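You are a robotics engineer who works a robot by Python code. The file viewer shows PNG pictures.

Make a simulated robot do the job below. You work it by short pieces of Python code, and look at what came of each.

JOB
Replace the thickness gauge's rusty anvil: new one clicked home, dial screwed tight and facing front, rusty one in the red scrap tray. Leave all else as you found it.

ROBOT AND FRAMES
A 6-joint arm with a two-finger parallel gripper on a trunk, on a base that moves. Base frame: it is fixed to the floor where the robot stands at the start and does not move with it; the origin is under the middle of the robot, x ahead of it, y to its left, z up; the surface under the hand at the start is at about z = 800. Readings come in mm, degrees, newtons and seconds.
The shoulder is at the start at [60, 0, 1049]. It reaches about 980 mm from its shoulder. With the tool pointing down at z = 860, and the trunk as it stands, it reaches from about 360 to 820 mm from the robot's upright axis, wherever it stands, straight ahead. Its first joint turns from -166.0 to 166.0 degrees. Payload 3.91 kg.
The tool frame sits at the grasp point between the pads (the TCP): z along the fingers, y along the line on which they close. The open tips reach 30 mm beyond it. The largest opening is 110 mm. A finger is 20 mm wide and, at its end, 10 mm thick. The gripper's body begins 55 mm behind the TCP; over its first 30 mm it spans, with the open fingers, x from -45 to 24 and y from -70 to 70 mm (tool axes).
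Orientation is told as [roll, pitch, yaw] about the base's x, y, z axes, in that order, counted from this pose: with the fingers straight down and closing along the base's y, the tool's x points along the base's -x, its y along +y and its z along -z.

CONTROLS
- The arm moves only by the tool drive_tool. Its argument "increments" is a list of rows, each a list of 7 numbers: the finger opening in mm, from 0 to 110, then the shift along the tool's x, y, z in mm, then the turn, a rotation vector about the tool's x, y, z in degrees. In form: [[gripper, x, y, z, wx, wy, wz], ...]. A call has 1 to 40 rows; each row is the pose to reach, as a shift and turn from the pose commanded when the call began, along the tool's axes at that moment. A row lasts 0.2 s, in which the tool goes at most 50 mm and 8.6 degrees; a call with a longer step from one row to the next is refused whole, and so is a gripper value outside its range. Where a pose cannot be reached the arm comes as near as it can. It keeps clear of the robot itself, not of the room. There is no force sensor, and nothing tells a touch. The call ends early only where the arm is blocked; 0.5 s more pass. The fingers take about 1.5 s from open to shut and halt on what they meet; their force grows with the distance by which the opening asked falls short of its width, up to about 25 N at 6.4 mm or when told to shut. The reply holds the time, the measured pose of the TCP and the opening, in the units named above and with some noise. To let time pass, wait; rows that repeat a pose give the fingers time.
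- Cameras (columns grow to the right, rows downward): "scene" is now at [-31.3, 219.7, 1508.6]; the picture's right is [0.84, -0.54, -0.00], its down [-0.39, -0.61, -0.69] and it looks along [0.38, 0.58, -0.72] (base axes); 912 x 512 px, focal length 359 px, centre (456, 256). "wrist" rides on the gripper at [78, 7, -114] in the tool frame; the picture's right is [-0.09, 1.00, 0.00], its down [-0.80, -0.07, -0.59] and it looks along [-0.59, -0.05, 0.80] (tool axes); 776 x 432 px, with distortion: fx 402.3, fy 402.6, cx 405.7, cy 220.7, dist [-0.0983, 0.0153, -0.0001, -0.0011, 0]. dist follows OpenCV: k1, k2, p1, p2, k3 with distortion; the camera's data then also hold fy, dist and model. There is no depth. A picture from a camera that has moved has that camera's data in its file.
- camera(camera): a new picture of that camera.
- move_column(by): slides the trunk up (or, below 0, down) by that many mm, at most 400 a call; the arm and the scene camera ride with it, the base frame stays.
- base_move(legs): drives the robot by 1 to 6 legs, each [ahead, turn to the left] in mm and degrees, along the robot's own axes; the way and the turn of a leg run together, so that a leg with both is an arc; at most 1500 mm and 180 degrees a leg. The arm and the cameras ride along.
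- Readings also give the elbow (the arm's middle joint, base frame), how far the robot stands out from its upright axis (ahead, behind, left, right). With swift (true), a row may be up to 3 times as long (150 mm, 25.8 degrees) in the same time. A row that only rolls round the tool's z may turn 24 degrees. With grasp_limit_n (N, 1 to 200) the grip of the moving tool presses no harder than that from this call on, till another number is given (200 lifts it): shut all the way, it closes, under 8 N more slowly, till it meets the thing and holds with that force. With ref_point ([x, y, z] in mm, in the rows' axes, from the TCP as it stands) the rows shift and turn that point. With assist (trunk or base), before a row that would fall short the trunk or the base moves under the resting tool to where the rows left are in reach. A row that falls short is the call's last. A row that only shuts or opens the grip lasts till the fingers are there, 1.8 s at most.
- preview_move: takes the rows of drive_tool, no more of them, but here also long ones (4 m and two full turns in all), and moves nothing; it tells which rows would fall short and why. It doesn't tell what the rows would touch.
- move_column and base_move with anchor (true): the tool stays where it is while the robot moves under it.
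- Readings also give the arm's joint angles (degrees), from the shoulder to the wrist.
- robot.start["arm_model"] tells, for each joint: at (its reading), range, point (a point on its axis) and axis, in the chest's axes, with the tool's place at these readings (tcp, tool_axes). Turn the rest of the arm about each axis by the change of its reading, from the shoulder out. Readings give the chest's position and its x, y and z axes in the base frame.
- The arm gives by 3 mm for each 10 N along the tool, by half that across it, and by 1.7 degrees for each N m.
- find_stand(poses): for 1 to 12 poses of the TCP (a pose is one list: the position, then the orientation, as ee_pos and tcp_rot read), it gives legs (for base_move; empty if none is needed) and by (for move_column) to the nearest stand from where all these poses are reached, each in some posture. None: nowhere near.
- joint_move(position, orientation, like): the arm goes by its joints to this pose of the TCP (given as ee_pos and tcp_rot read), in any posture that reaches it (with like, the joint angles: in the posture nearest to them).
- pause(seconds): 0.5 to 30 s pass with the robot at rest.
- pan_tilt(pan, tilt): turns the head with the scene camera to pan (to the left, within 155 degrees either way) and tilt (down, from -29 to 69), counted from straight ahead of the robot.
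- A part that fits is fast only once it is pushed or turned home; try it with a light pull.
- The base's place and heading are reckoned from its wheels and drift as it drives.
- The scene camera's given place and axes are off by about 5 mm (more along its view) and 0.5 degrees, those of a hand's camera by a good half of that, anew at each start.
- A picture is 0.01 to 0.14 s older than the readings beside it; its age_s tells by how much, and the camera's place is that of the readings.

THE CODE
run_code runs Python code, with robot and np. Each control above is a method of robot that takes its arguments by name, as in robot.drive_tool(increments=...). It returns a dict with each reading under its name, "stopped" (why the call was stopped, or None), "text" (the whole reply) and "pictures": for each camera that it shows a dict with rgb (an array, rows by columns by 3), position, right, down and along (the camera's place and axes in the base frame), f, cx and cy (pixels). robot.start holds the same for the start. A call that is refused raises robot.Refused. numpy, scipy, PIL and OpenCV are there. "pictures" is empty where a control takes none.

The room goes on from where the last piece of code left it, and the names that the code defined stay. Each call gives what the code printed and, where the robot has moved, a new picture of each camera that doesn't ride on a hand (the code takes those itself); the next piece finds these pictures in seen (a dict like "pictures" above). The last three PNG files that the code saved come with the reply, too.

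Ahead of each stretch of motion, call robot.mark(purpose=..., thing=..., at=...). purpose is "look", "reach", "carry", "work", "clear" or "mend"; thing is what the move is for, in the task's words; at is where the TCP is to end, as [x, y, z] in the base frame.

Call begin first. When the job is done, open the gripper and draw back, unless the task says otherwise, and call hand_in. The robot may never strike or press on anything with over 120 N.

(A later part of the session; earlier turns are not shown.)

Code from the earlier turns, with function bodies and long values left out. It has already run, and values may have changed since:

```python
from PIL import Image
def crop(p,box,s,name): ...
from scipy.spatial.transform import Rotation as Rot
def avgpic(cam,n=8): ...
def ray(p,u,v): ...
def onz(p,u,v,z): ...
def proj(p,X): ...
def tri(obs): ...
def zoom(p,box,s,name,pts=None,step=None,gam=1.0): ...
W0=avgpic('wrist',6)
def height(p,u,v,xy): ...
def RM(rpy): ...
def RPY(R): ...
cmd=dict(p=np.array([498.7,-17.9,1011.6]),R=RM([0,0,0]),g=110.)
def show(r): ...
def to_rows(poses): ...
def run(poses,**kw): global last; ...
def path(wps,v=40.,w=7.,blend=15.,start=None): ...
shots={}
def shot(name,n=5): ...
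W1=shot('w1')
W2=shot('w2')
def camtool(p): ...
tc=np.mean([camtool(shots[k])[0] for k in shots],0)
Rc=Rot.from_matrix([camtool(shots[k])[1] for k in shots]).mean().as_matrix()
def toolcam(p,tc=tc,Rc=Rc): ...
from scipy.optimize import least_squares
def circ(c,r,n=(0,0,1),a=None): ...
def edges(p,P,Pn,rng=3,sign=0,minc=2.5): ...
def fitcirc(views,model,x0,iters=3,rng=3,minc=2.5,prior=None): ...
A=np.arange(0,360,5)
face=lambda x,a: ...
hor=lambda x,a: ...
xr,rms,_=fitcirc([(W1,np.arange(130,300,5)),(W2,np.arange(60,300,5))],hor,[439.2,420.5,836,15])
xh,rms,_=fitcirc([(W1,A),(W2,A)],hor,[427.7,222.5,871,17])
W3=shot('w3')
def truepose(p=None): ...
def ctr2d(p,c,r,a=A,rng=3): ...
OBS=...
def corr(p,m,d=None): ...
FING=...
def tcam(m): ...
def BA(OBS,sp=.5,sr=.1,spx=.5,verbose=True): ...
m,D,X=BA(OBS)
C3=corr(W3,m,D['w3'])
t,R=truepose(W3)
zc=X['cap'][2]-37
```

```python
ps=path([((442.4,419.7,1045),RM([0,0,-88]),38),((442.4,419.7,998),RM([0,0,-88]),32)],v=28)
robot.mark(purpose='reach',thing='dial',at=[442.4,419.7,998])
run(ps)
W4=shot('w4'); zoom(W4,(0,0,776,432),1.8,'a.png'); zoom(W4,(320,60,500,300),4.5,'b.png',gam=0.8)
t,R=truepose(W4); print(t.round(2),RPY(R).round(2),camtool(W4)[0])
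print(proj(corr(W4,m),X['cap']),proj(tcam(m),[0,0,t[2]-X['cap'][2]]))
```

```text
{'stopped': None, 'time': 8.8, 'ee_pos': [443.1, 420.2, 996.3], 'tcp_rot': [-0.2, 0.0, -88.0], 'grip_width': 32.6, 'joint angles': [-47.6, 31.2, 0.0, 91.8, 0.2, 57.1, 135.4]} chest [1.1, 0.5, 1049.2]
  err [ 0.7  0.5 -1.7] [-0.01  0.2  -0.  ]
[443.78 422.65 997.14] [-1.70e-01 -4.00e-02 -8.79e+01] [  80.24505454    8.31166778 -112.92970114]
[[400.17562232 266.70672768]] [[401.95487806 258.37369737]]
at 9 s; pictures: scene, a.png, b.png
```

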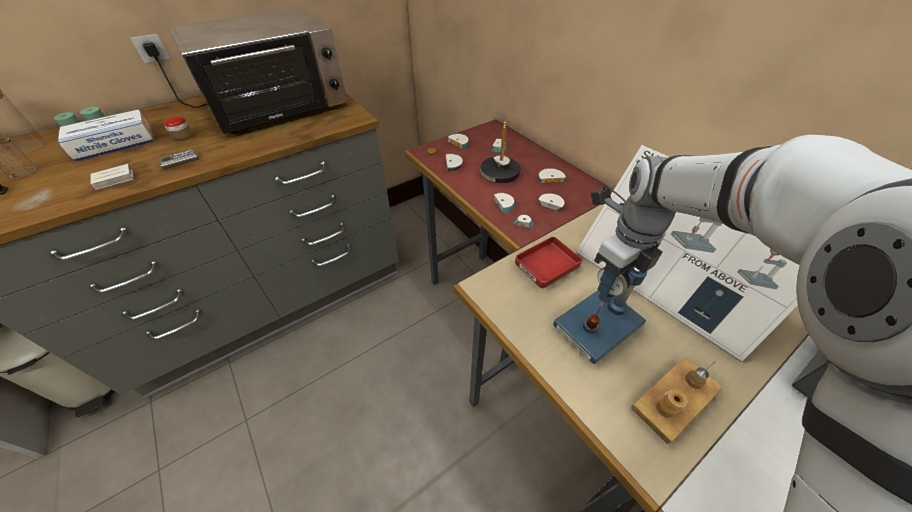

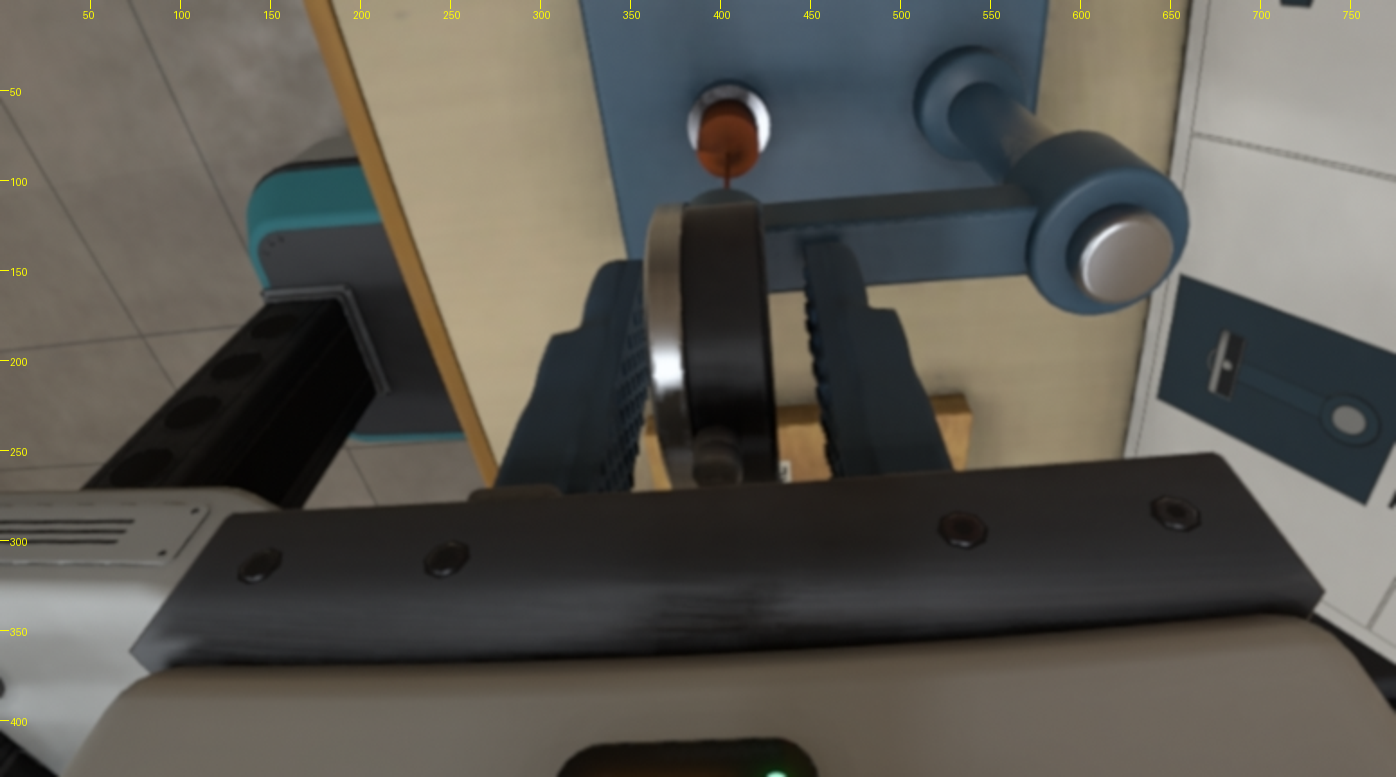

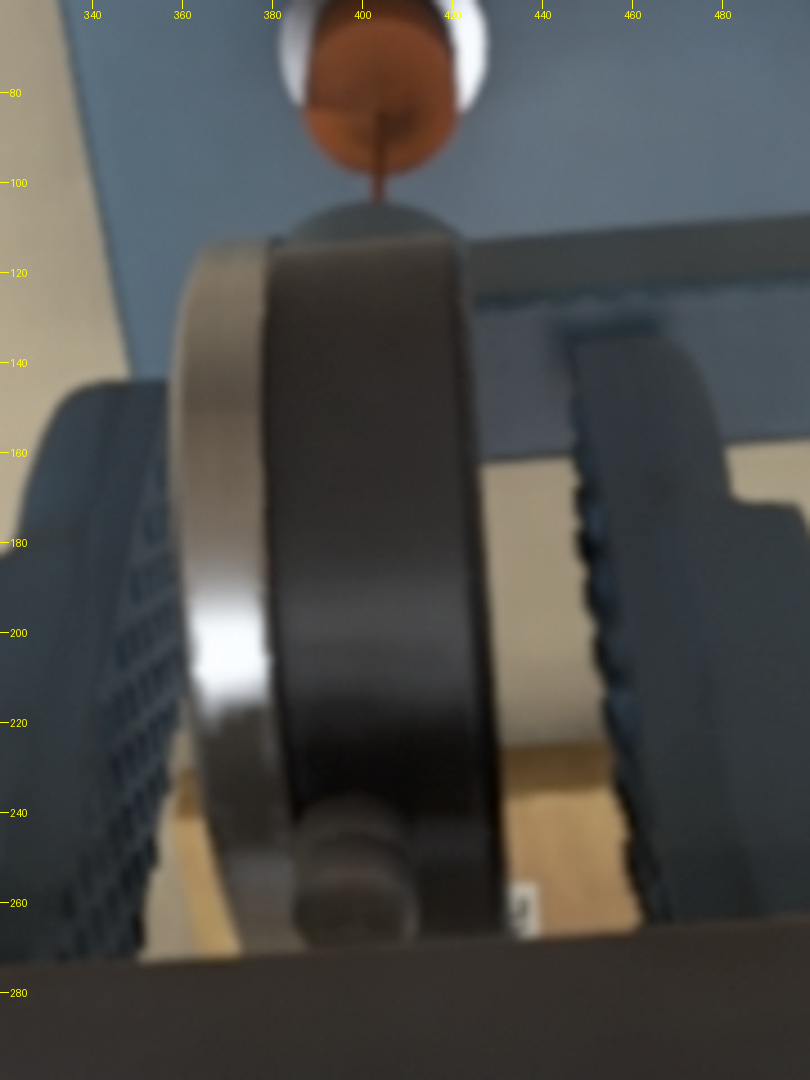

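```python
zoom(W4,(370,30,440,110),8,'a.png',gam=.8); zoom(W4,(500,10,680,240),4.5,'b.png',gam=.8); zoom(W4,(370,220,440,280),8,'c.png',gam=.45)
print([ (k,camtool(shots[k])[0].round(1)) for k in shots])
for k,p in shots.items():
    t,R=truepose(p); print(k,'cam-cmd',(t-p['cmdp']).round(1),'ee-cmd',(p['tcp']-p['cmdp']).round(1), Rot.from_matrix(R@p['cmdR'].T).as_rotvec(degrees=True).round(2), Rot.from_matrix(p['R']@p['cmdR'].T).as_rotvec(degrees=True).round(2))
```

```text
[('w0', array([  77.7,    7.6, -111.4])), ('w1', array([  78.3,    8.1, -112.7])), ('w2', array([  77.2,    7.6, -112.3])), ('w3', array([  77.9,    8.5, -113.6])), ('w4', array([  80.2,    8.3, -112.9]))]
w0 cam-cmd [-0.1 -0.  -1. ] ee-cmd [-0.1  0.  -0.2] [0.15 0.03 0.02] [0.1 0.  0. ]
w1 cam-cmd [-0.1 -0.3  2.4] ee-cmd [ 0.2 -0.5  1.6] [-0.26 -0.04 -0.14] [-0.2  0.1 -0.1]
w2 cam-cmd [-1.9  1.5 -1. ] ee-cmd [-2.2  1.6 -1. ] [-0.19  0.11  0.21] [-0.2 -0.   0.2]
w3 cam-cmd [ 1.7 -0.3  0.1] ee-cmd [ 0.4 -0.3 -1.5] [-0.13  0.08  0.05] [-0.01  0.3   0.  ]
w4 cam-cmd [ 1.4  2.9 -0.9] ee-cmd [ 0.7  0.5 -1.7] [-0.05  0.17  0.1 ] [-0.01  0.2  -0.  ]
at 9 s; pictures: a.png, b.png, c.png
```

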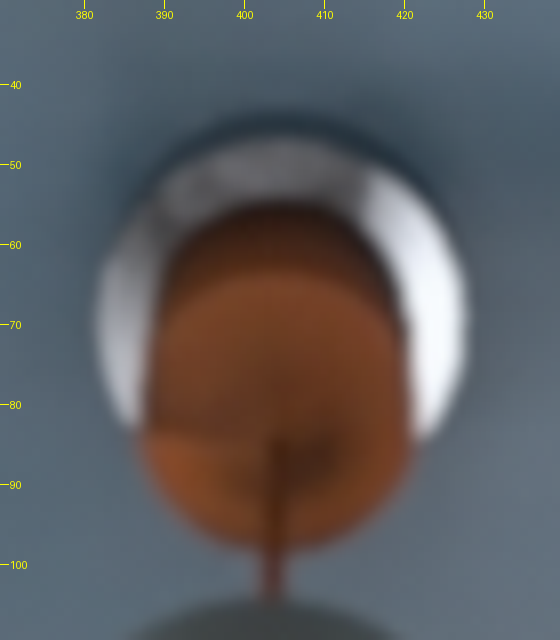

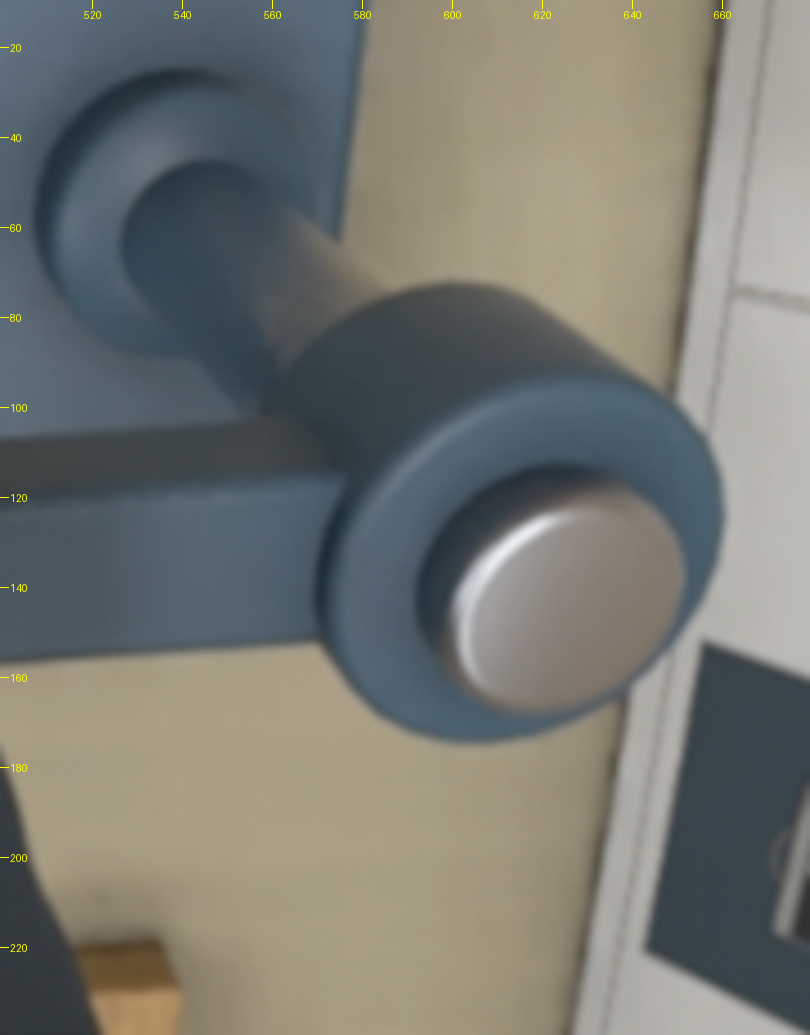

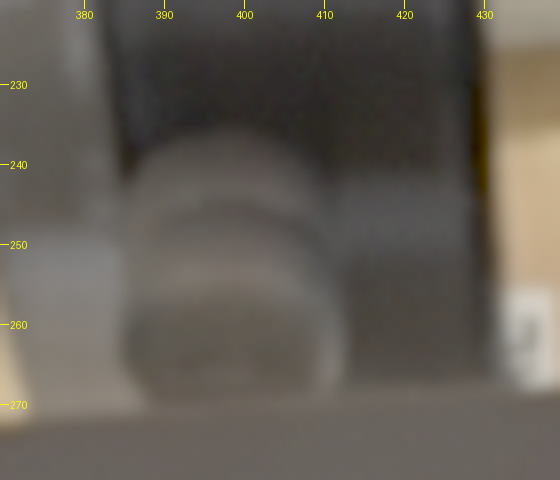

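```python
OBS['cap'].append(('w4',398.7,263.5)); OBS['ring'].append(('w4',404.6,69.5)); OBS['colcap'].append(('w4',625.3,143)); OBS['apex'].append(('w4',404,84.5)); OBS['st4'].append(('w4',540,229))
m,D,X=BA(OBS,sp=.7)
for k in ['w3','w4']:
    t,R=truepose(shots[k]); print(k,(t+D[k][:3]).round(2),shots[k]['cmdp'],shots[k]['tcp'])
import time
for i in range(3):
    r=robot.camera(camera='wrist'); print(r['text'][:200]); print(truepose(r['pictures']['wrist'])[0]); time.sleep(.3)
```

```text
mount [-3.02  0.26  1.91  0.   -0.2  -0.08] F [ 1.35 -0.14 -0.47] sd [0.63 0.34 0.98 0.16 0.11 0.08 0.51 0.68 0.11] cost 10.6
w0 [ 0.19 -0.09 -0.01 -0.01 -0.01 -0.02]
w1 [-0.07 -0.12 -0.1  -0.    0.02  0.03]
w2 [ 0.45  0.56  0.25  0.02 -0.02  0.01]
w3 [-0.76  0.59 -0.07  0.06  0.07 -0.01]
w4 [ 0.12 -1.07 -0.06 -0.06 -0.06 -0.02]
cap [ 442.8  420.1 1023.7] [[0.0, 0.0], [0.1, 0.1], [-0.1, -0.1]]
ring [443.1 420.4 835.4] [[-0.1, -0.6], [0.3, 0.4], [-0.2, 0.1], [0.3, 0.0]]
hold [431.2 222.  869.7] [[-0.0, 0.2], [0.1, -0.1], [-0.1, 0.1]]
lab1 [453.3 240.  817.6] [[0.0, 0.0], [0.0, -0.1], [0.0, 0.0]]
lab2 [465.6 240.4 818. ] [[0.0, 0.0], [0.1, -0.2], [0.2, 0.2]]
lab3 [467.3 205.6 817.5] [[-0.0, -0.1], [-0.1, 0.1], [-0.0, -0.1]]
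st1 [389.9 258.9 814. ] [[-0.0, 0.0], [-0.0, -0.0]]
st2 [392.7 182.2 817.9] [[-0.1, 0.1], [-0.0, -0.1]]
st3 [561.6 188.  818. ] [[0.0, 0.1], [-0.0, -0.1]]
st4 [558.9 266.9 817.9] [[0.1, -0.2], [-0.0, 0.1], [0.0, 0.1]]
newcone [525.3 225.7 854.9] [[-0.0, -0.1], [0.0, 0.1]]
colcap [533.2 424.  962.3] [[-0.0, 0.2], [-0.0, -0.2], [-0.1, 0.1]]
apex [442.8 420.  866.3] [[0.0, 0.3], [0.2, -0.4], [0.0, 0.2]]
gb1 [395.7 359.4 819.9] [[-0.3, 0.2], [-0.2, -0.4]]
n20 [433.4 404.9 993.1] [[-0.0, -0.1], [0.0, 0.1]]
n40 [433.2 410.5 975.4] [[0.0, 0.0], [-0.0, -0.0]]
w3 [ 439.92  420.58 1065.07] [ 439.   420.3 1065. ] [ 439.4  420.  1063.5]
w4 [443.9  421.58 997.08] [442.4 419.7 998. ] [443.1 420.2 996.3]
taken
[443.77618445 422.64705482 997.1442477 ]
taken
[443.77618445 422.64705482 997.1442477 ]
taken
[443.77618445 422.64705482 997.1442477 ]
at 9 s; pictures: none, as the robot has not moved
```

```python
AX=np.array([441.8,419.0])
robot.mark(purpose='reach',thing='dial',at=[441.8,419,998])
run([((*AX,998),RM([0,0,-88]),24),((*AX,998),RM([0,0,-88]),0)])
W5=shot('w5'); t,R=truepose(W5); print(t.round(2),RPY(R).round(2))
robot.mark(purpose='work',thing='dial',at=[441.8,419,998])
run([((*AX,998+.05*i),RM([0,0,y]),0) for i,y in enumerate([-85,-79,-72,-66])])
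W6=shot('w6'); t,R=truepose(W6); print(t.round(2),RPY(R).round(2))
zoom(W5,(0,0,776,300),1.6,'a.png'); zoom(W6,(0,0,776,300),1.6,'b.png')
S6=avgpic('scene',4); zoom(S6,(545,215,665,370),5,'c.png')
```

```text
{'stopped': None, 'time': 9.8, 'ee_pos': [442.2, 420.2, 995.5], 'tcp_rot': [-0.1, 0.0, -87.9], 'grip_width': 19.9, 'joint angles': [-47.6, 31.0, 0.0, 92.2, 0.1, 56.9, 135.5]} chest [0.9, 0.4, 1049.2]
  err [ 0.4  1.2 -2.5] [-0.   0.1  0.1]
[441.68 421.82 996.88] [ -0.09   0.   -87.79]
{'stopped': None, 'time': 11.0, 'ee_pos': [442.1, 420.1, 995.6], 'tcp_rot': [-0.1, -0.2, -66.2], 'grip_width': 19.9, 'joint angles': [-47.7, 30.8, 0.0, 92.4, -0.1, 56.8, 113.9]} chest [0.4, 1.0, 1049.4]
  err [ 0.3  1.1 -2.5] [-0.22  0.01 -0.2 ]
[441.48 420.69 996.81] [-2.00e-02 -3.00e-02 -6.62e+01]
at 11 s; pictures: scene, a.png, b.png, c.png
```

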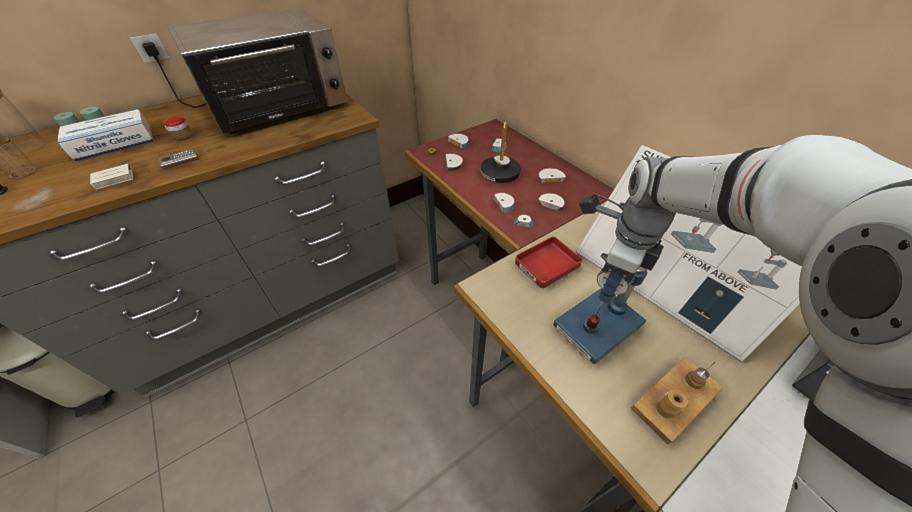

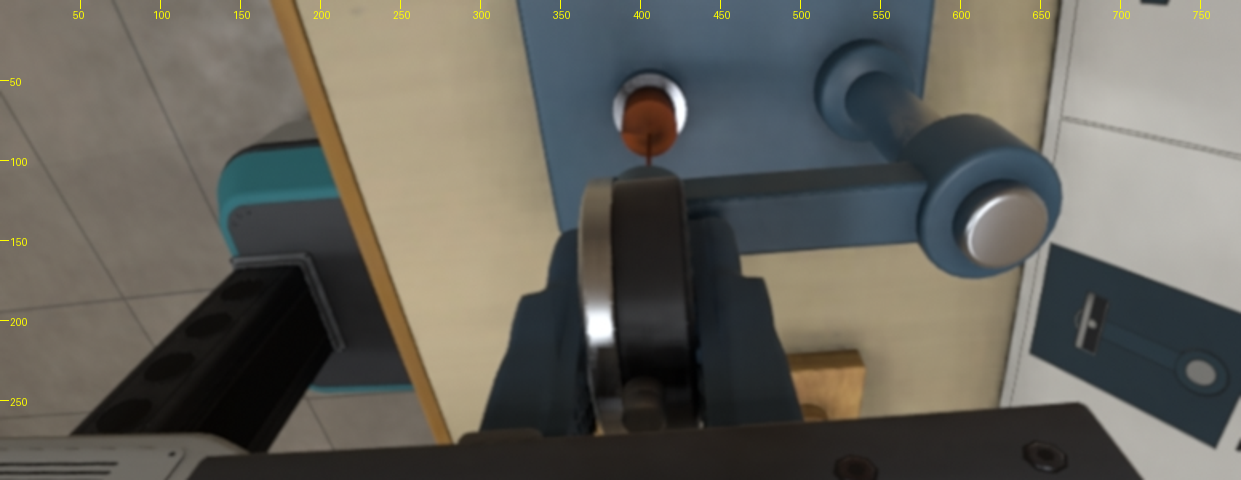

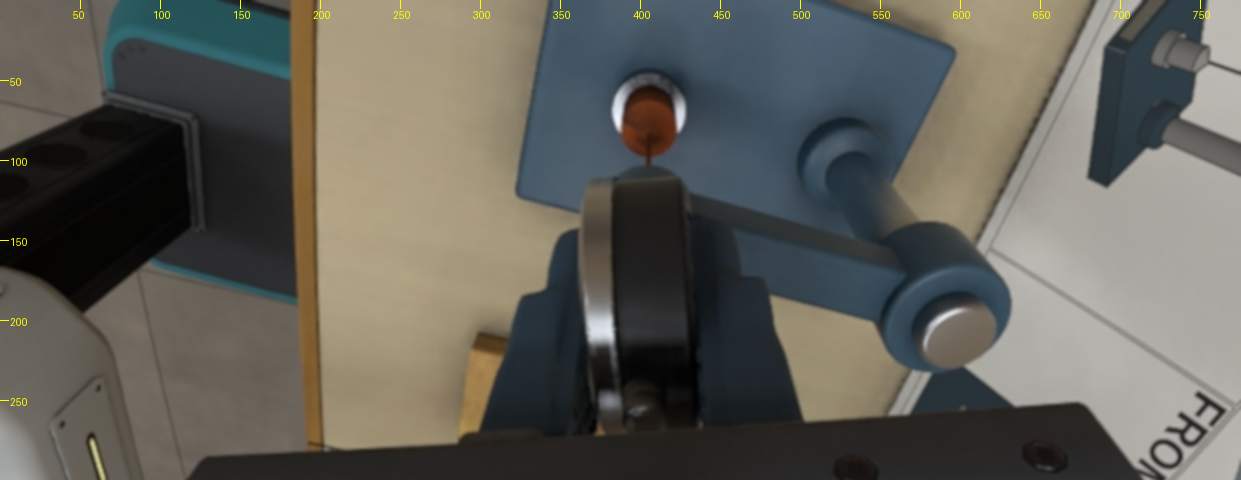

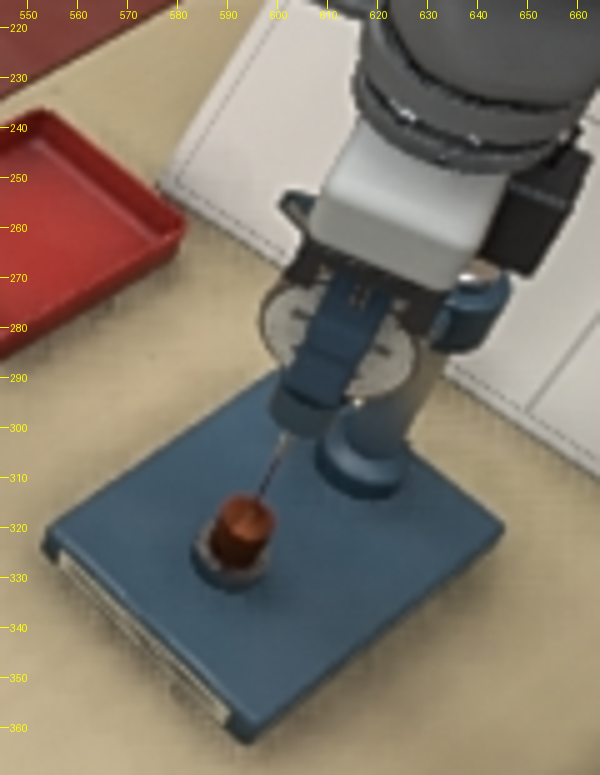

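```python
def roll(y0,y1,p0,p1,g=0,step=21.):
    n=int(np.ceil(abs(y1-y0)/step))+1
    wts=np.ones(n); wts[0]=wts[-1]=.5
    s=np.cumsum(wts)/wts.sum()
    return [(np.array(p0)+(np.array(p1)-np.array(p0))*k,RM([0,0,y0+(y1-y0)*k]),g) for k in s]
robot.mark(purpose='work',thing='dial',at=[441.5,419.8,1000])
ps=roll(-66,97,cmd['p'],(441.5,419.8,1000))
try:
    run(ps)
except robot.Refused as e: print('refused',e)
W7=shot('w7'); t,R=truepose(W7); print(t.round(2),RPY(R).round(2))
zoom(W7,(0,0,776,300),1.6,'a.png')
def side(ps,box,s,name,gam=.8):
    ims=[]
    for p in ps:
        zoom(p,box,s,'/tmp/t.png',gam=gam); ims.append(np.array(Image.open('/tmp/t.png')))
    Image.fromarray(np.hstack(ims)).save(name)
side([W5,W6,W7],(365,35,445,135),6,'b.png')
```

```text
{'stopped': None, 'time': 13.2, 'ee_pos': [442.9, 420.1, 996.5], 'tcp_rot': [0.0, -0.1, 97.3], 'grip_width': 19.9, 'joint angles': [-47.7, 30.7, 0.0, 92.5, 0.0, 56.6, -49.6]} chest [0.7, 0.8, 1049.5]
  err [ 1.4  0.3 -3.5] [0.1  0.01 0.3 ]
[442.69 419.9  998.02] [ 7.000e-02 -1.200e-01  9.734e+01]
at 13 s; pictures: scene, a.png, t.png, b.png
```

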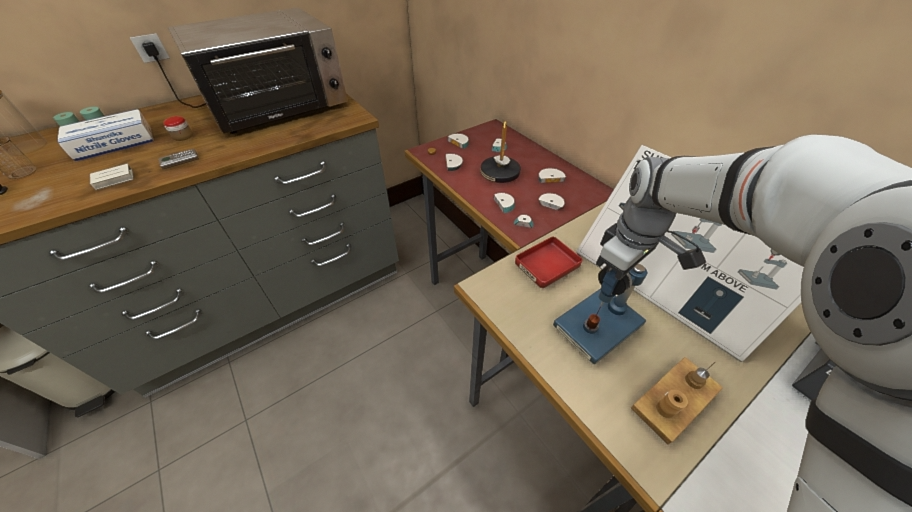

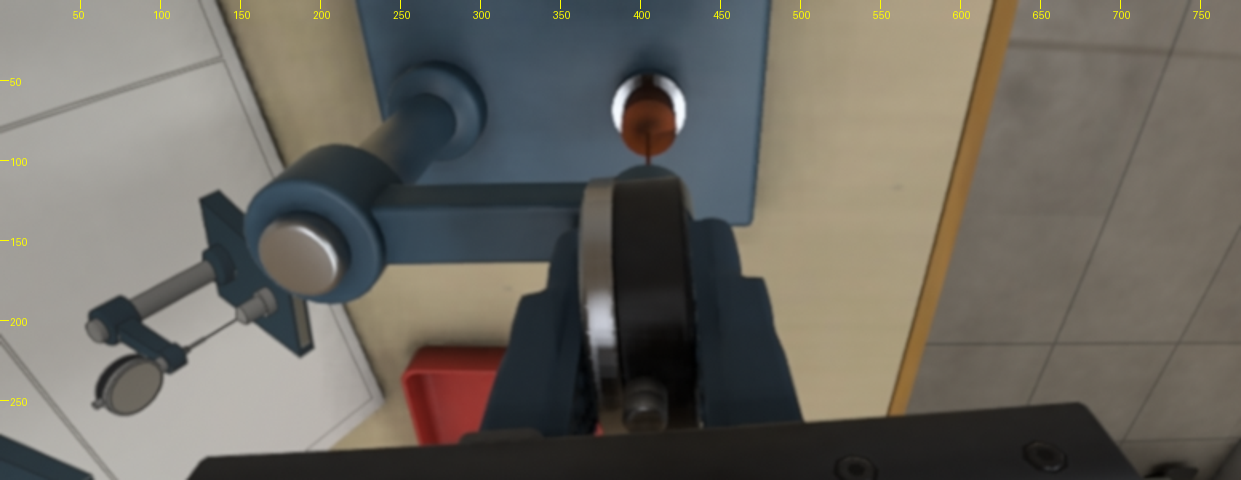

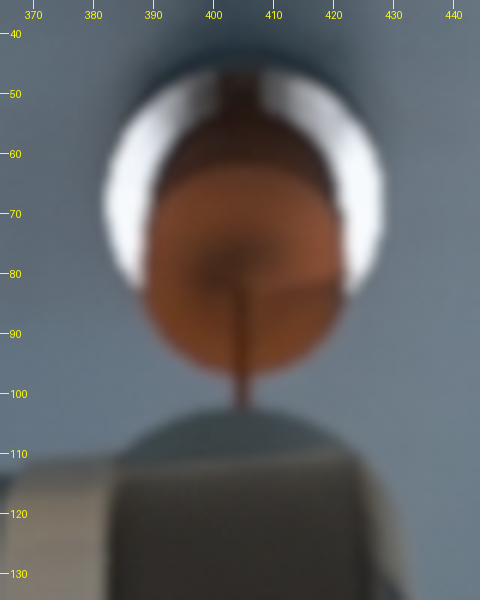

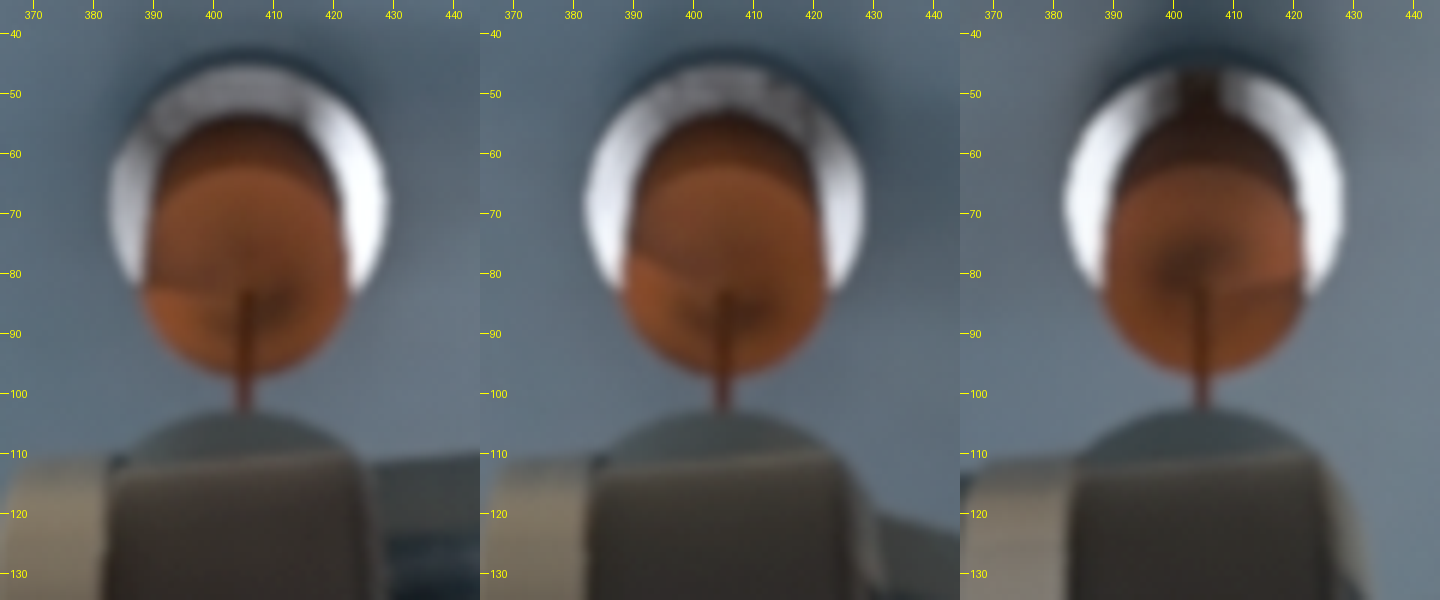

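```python
def side(ps,box,s,name,gam=.8):
    ims=[]
    for p in ps:
        import io
        b=io.BytesIO(); b.name='x.png'
        zoom(p,box,s,b,gam=gam); b.seek(0); ims.append(np.array(Image.open(b)))
    Image.fromarray(np.hstack(ims)).save(name)
robot.mark(purpose='work',thing='dial',at=[441.5,419.8,1001.5])
run(roll(97,212,cmd['p'],(441.5,419.8,1001.5)))
W8=shot('w8'); t,R=truepose(W8); print(t.round(2),RPY(R).round(2))
zoom(W8,(0,0,776,300),1.6,'a.png')
side([W5,W7,W8],(365,35,445,135),6,'b.png')
```

```text
{'stopped': None, 'time': 14.9, 'ee_pos': [443.0, 420.4, 996.8], 'tcp_rot': [0.0, -0.1, -147.6], 'grip_width': 19.9, 'joint angles': [-47.7, 30.8, 0.0, 92.4, -0.1, 56.9, -164.6]} chest [2.4, 0.1, 1047.7]
  err [ 1.5  0.6 -4.7] [-0.05  0.08  0.4 ]
[443.98 421.85 998.24] [ 5.0000e-02  1.0000e-02 -1.4762e+02]
at 15 s; pictures: scene, a.png, b.png
```

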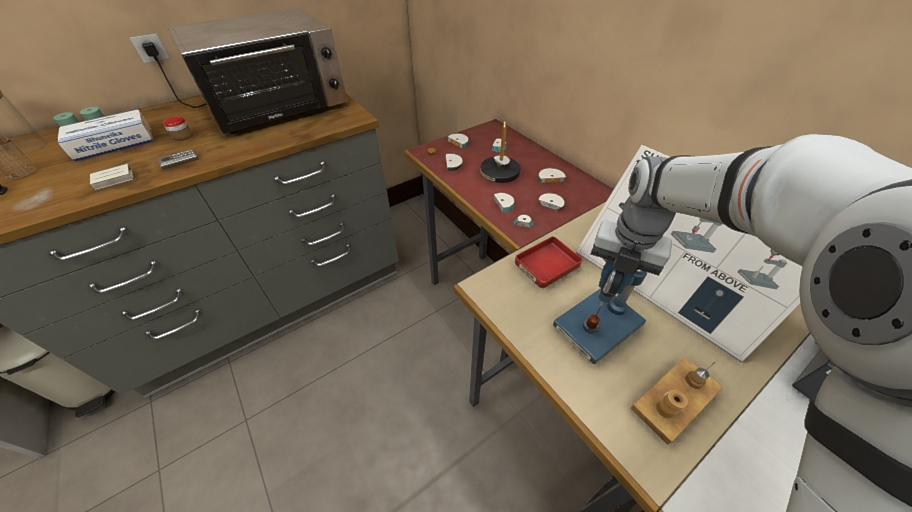

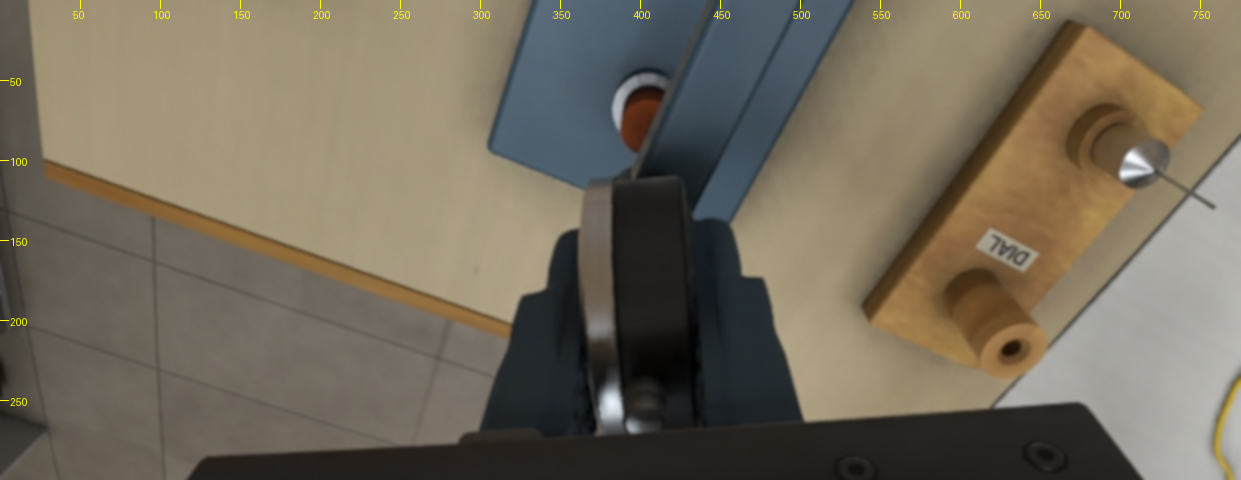

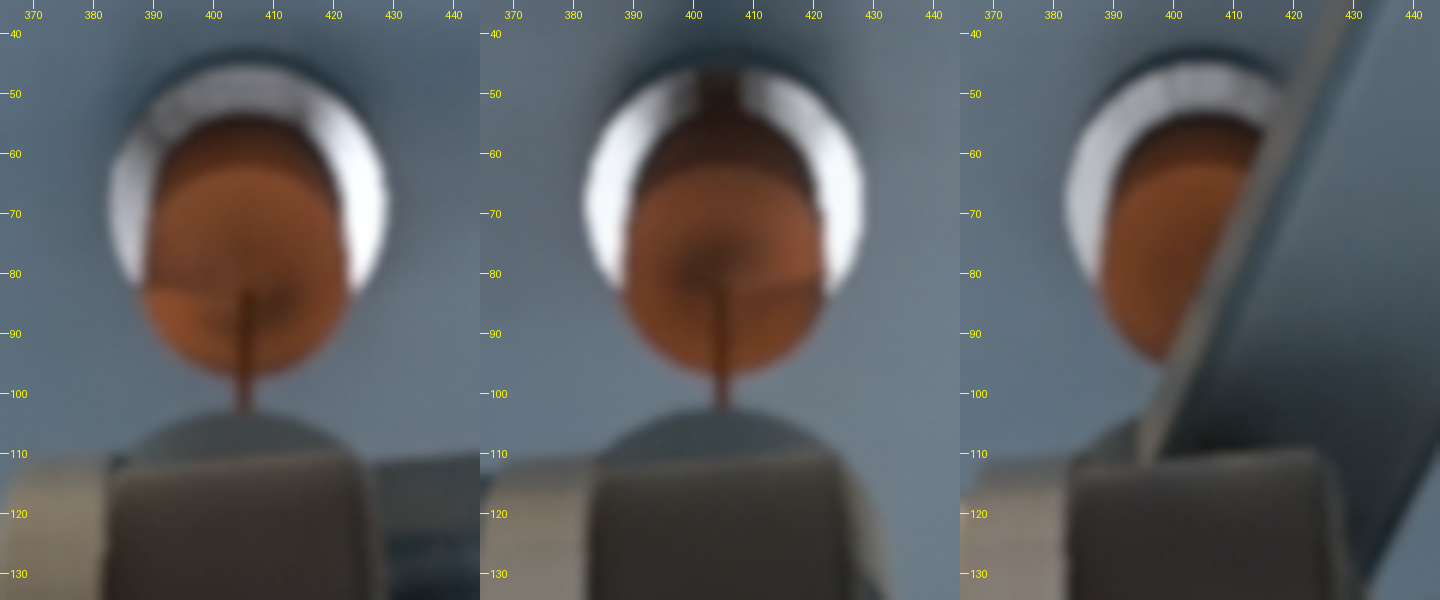

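```python
robot.mark(purpose='reach',thing='dial',at=[442.2,419.9,998.5])
ps=[((442.0,419.9,999),RM([0,0,212]),50),((442.0,419.9,999),RM([0,0,212]),74)]+roll(212,-58,(442.0,419.9,999),(442.2,419.9,998.5),g=74,step=23)
run(ps)
W9=shot('w9'); t,R=truepose(W9); print(t.round(2),RPY(R).round(2))
zoom(W9,(0,0,776,300),1.6,'a.png'); zoom(W9,(290,40,520,280),4.5,'b.png',gam=.8)
```

```text
{'stopped': None, 'time': 19.0, 'ee_pos': [442.1, 421.3, 997.8], 'tcp_rot': [-0.1, 0.0, -58.3], 'grip_width': 74.6, 'joint angles': [-47.8, 30.9, 0.0, 92.0, 0.0, 57.2, 105.9]} chest [0.3, 0.6, 1049.1]
  err [-0.1  1.4 -0.7] [-0.05  0.08 -0.3 ]
[442.33 421.98 999.77] [-1.100e-01  1.000e-02 -5.816e+01]
at 19 s; pictures: scene, a.png, b.png
```

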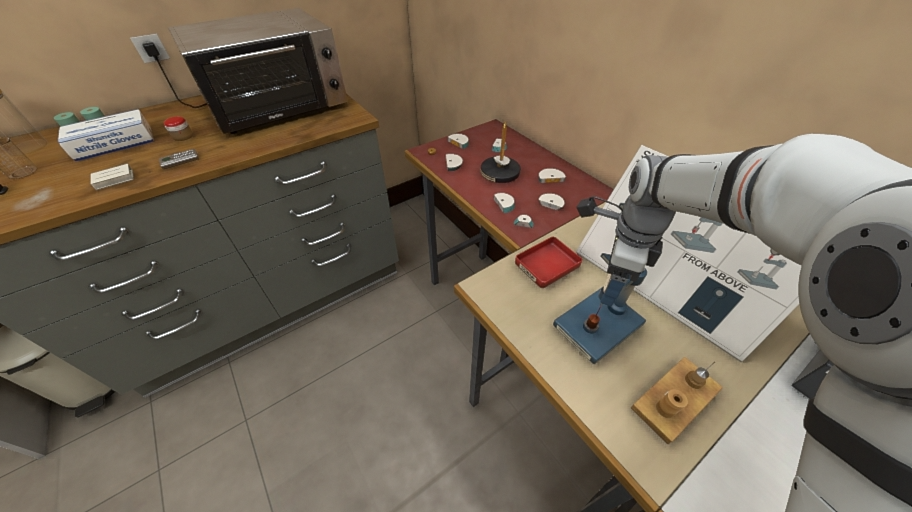

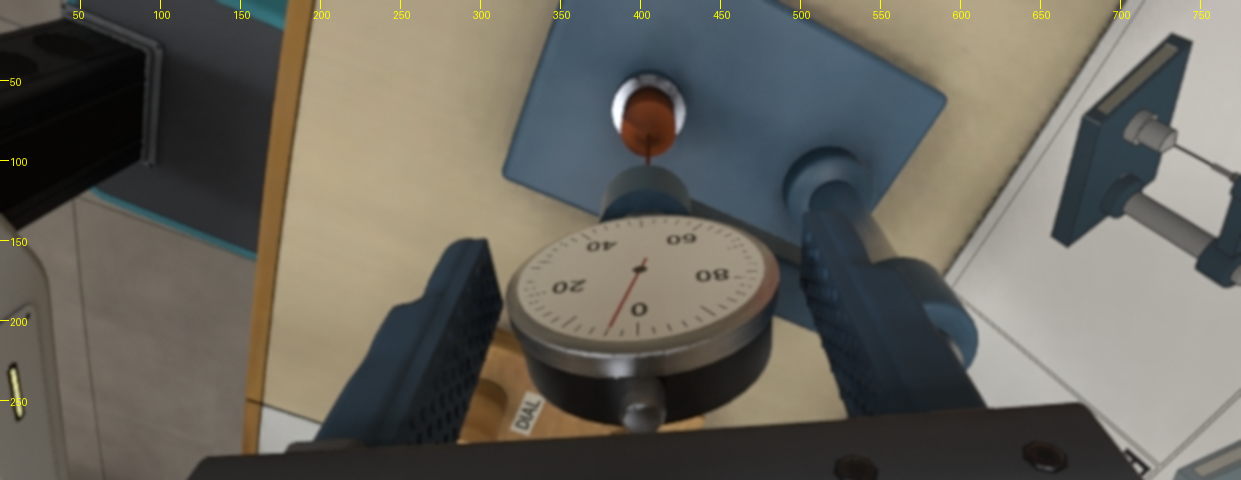

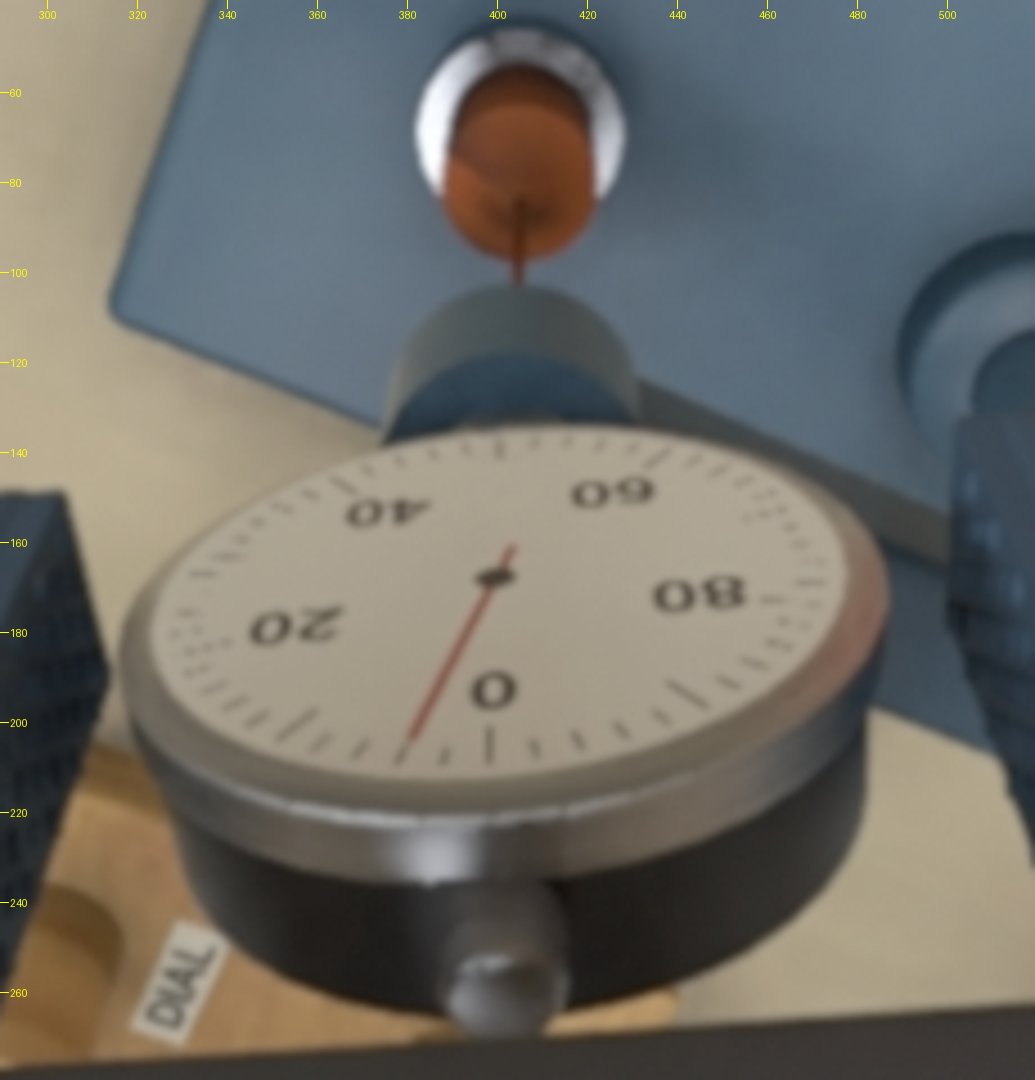

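```python
robot.mark(purpose='reach',thing='dial',at=[442.2,419.7,998.5])
run([((442.2,419.7,998.5),RM([0,0,-58]),0)])
W10=shot('w10'); t,R=truepose(W10); print(t.round(2),RPY(R).round(2))
robot.mark(purpose='work',thing='dial',at=[442.2,419.9,1002.5])
run(roll(-58,42,cmd['p'],(442.2,419.9,1002.5)))
W11=shot('w11'); t,R=truepose(W11); print(t.round(2),RPY(R).round(2))
zoom(W11,(0,0,776,300),1.6,'a.png')
side([W9,W10,W11],(365,35,445,175),6,'b.png')
```

```text
{'stopped': None, 'time': 20.1, 'ee_pos': [441.2, 421.3, 998.5], 'tcp_rot': [0.1, 0.0, -58.1], 'grip_width': 56.8, 'joint angles': [-47.7, 30.8, 0.0, 92.1, 0.0, 57.2, 105.8]} chest [0.2, 0.4, 1049.1]
  err [-1.   1.6  0. ] [ 0.05 -0.08 -0.1 ]
[441.81 421.21 999.97] [ 2.000e-02 -1.000e-02 -5.812e+01]
{'stopped': None, 'time': 21.7, 'ee_pos': [442.3, 419.2, 999.1], 'tcp_rot': [0.0, 0.0, 42.3], 'grip_width': 56.8, 'joint angles': [-47.7, 30.6, 0.0, 92.4, -0.1, 57.1, 5.5]} chest [0.8, 0.6, 1049.0]
  err [ 0.1 -0.7 -3.4] [0.  0.  0.3]
[ 442.22  419.92 1001.05] [-2.000e-02  1.000e-02  4.229e+01]
at 22 s; pictures: scene, a.png, b.png
```

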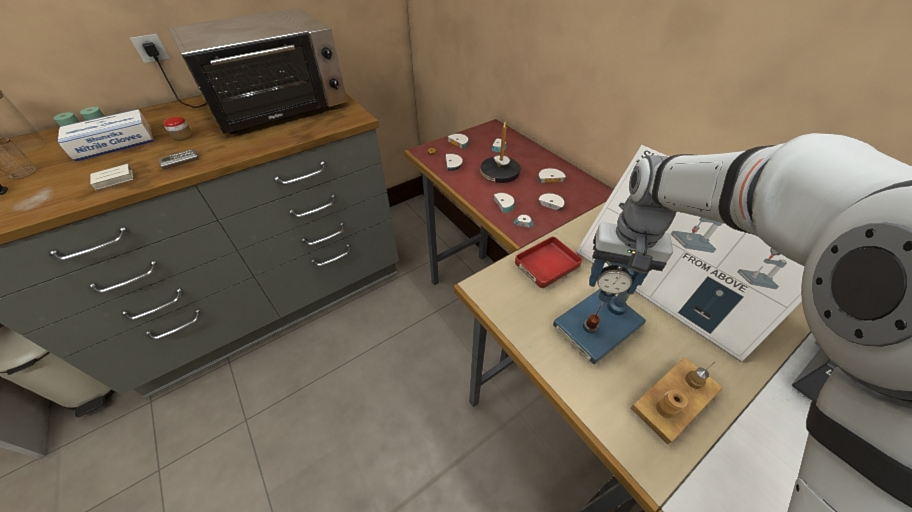

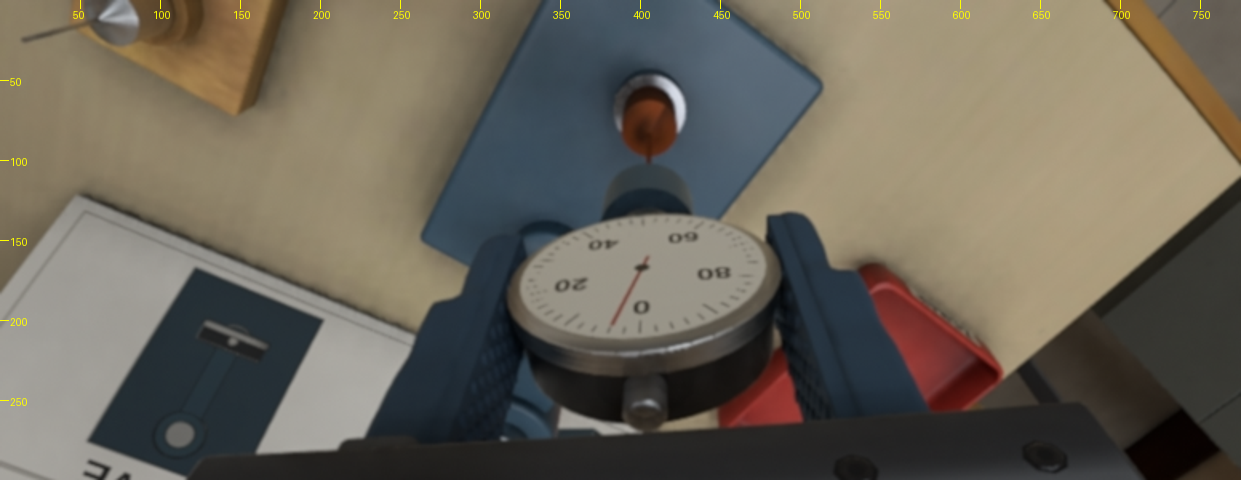

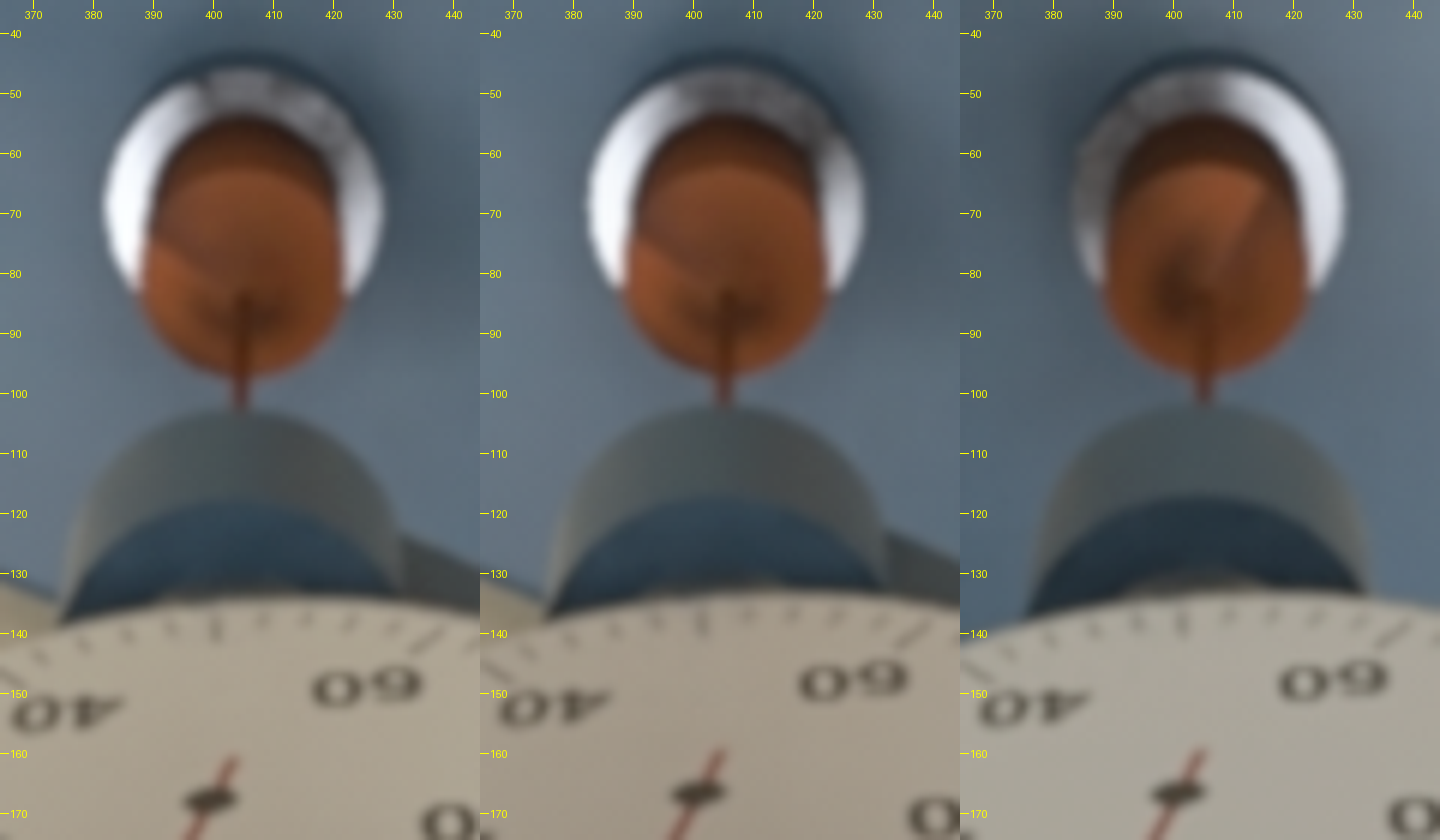

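```python
robot.mark(purpose='work',thing='dial',at=[442.2,419.9,1003.3])
run(roll(42,127,cmd['p'],(442.2,419.9,1003.3)))
W12=shot('w12'); t,R=truepose(W12); print(t.round(2),RPY(R).round(2))
side([W10,W11,W12],(365,35,445,175),6,'b.png')
```

```text
{'stopped': None, 'time': 23.2, 'ee_pos': [443.6, 418.7, 999.8], 'tcp_rot': [0.0, 0.1, 127.1], 'grip_width': 56.8, 'joint angles': [-47.7, 30.6, 0.0, 92.3, -0.1, 57.1, -79.5]} chest [0.5, -0.6, 1049.9]
  err [ 1.4 -1.2 -3.5] [-0.08 -0.06  0.1 ]
[ 443.71  420.36 1000.81] [5.0000e-02 4.0000e-02 1.2722e+02]
at 23 s; pictures: scene, b.png
```

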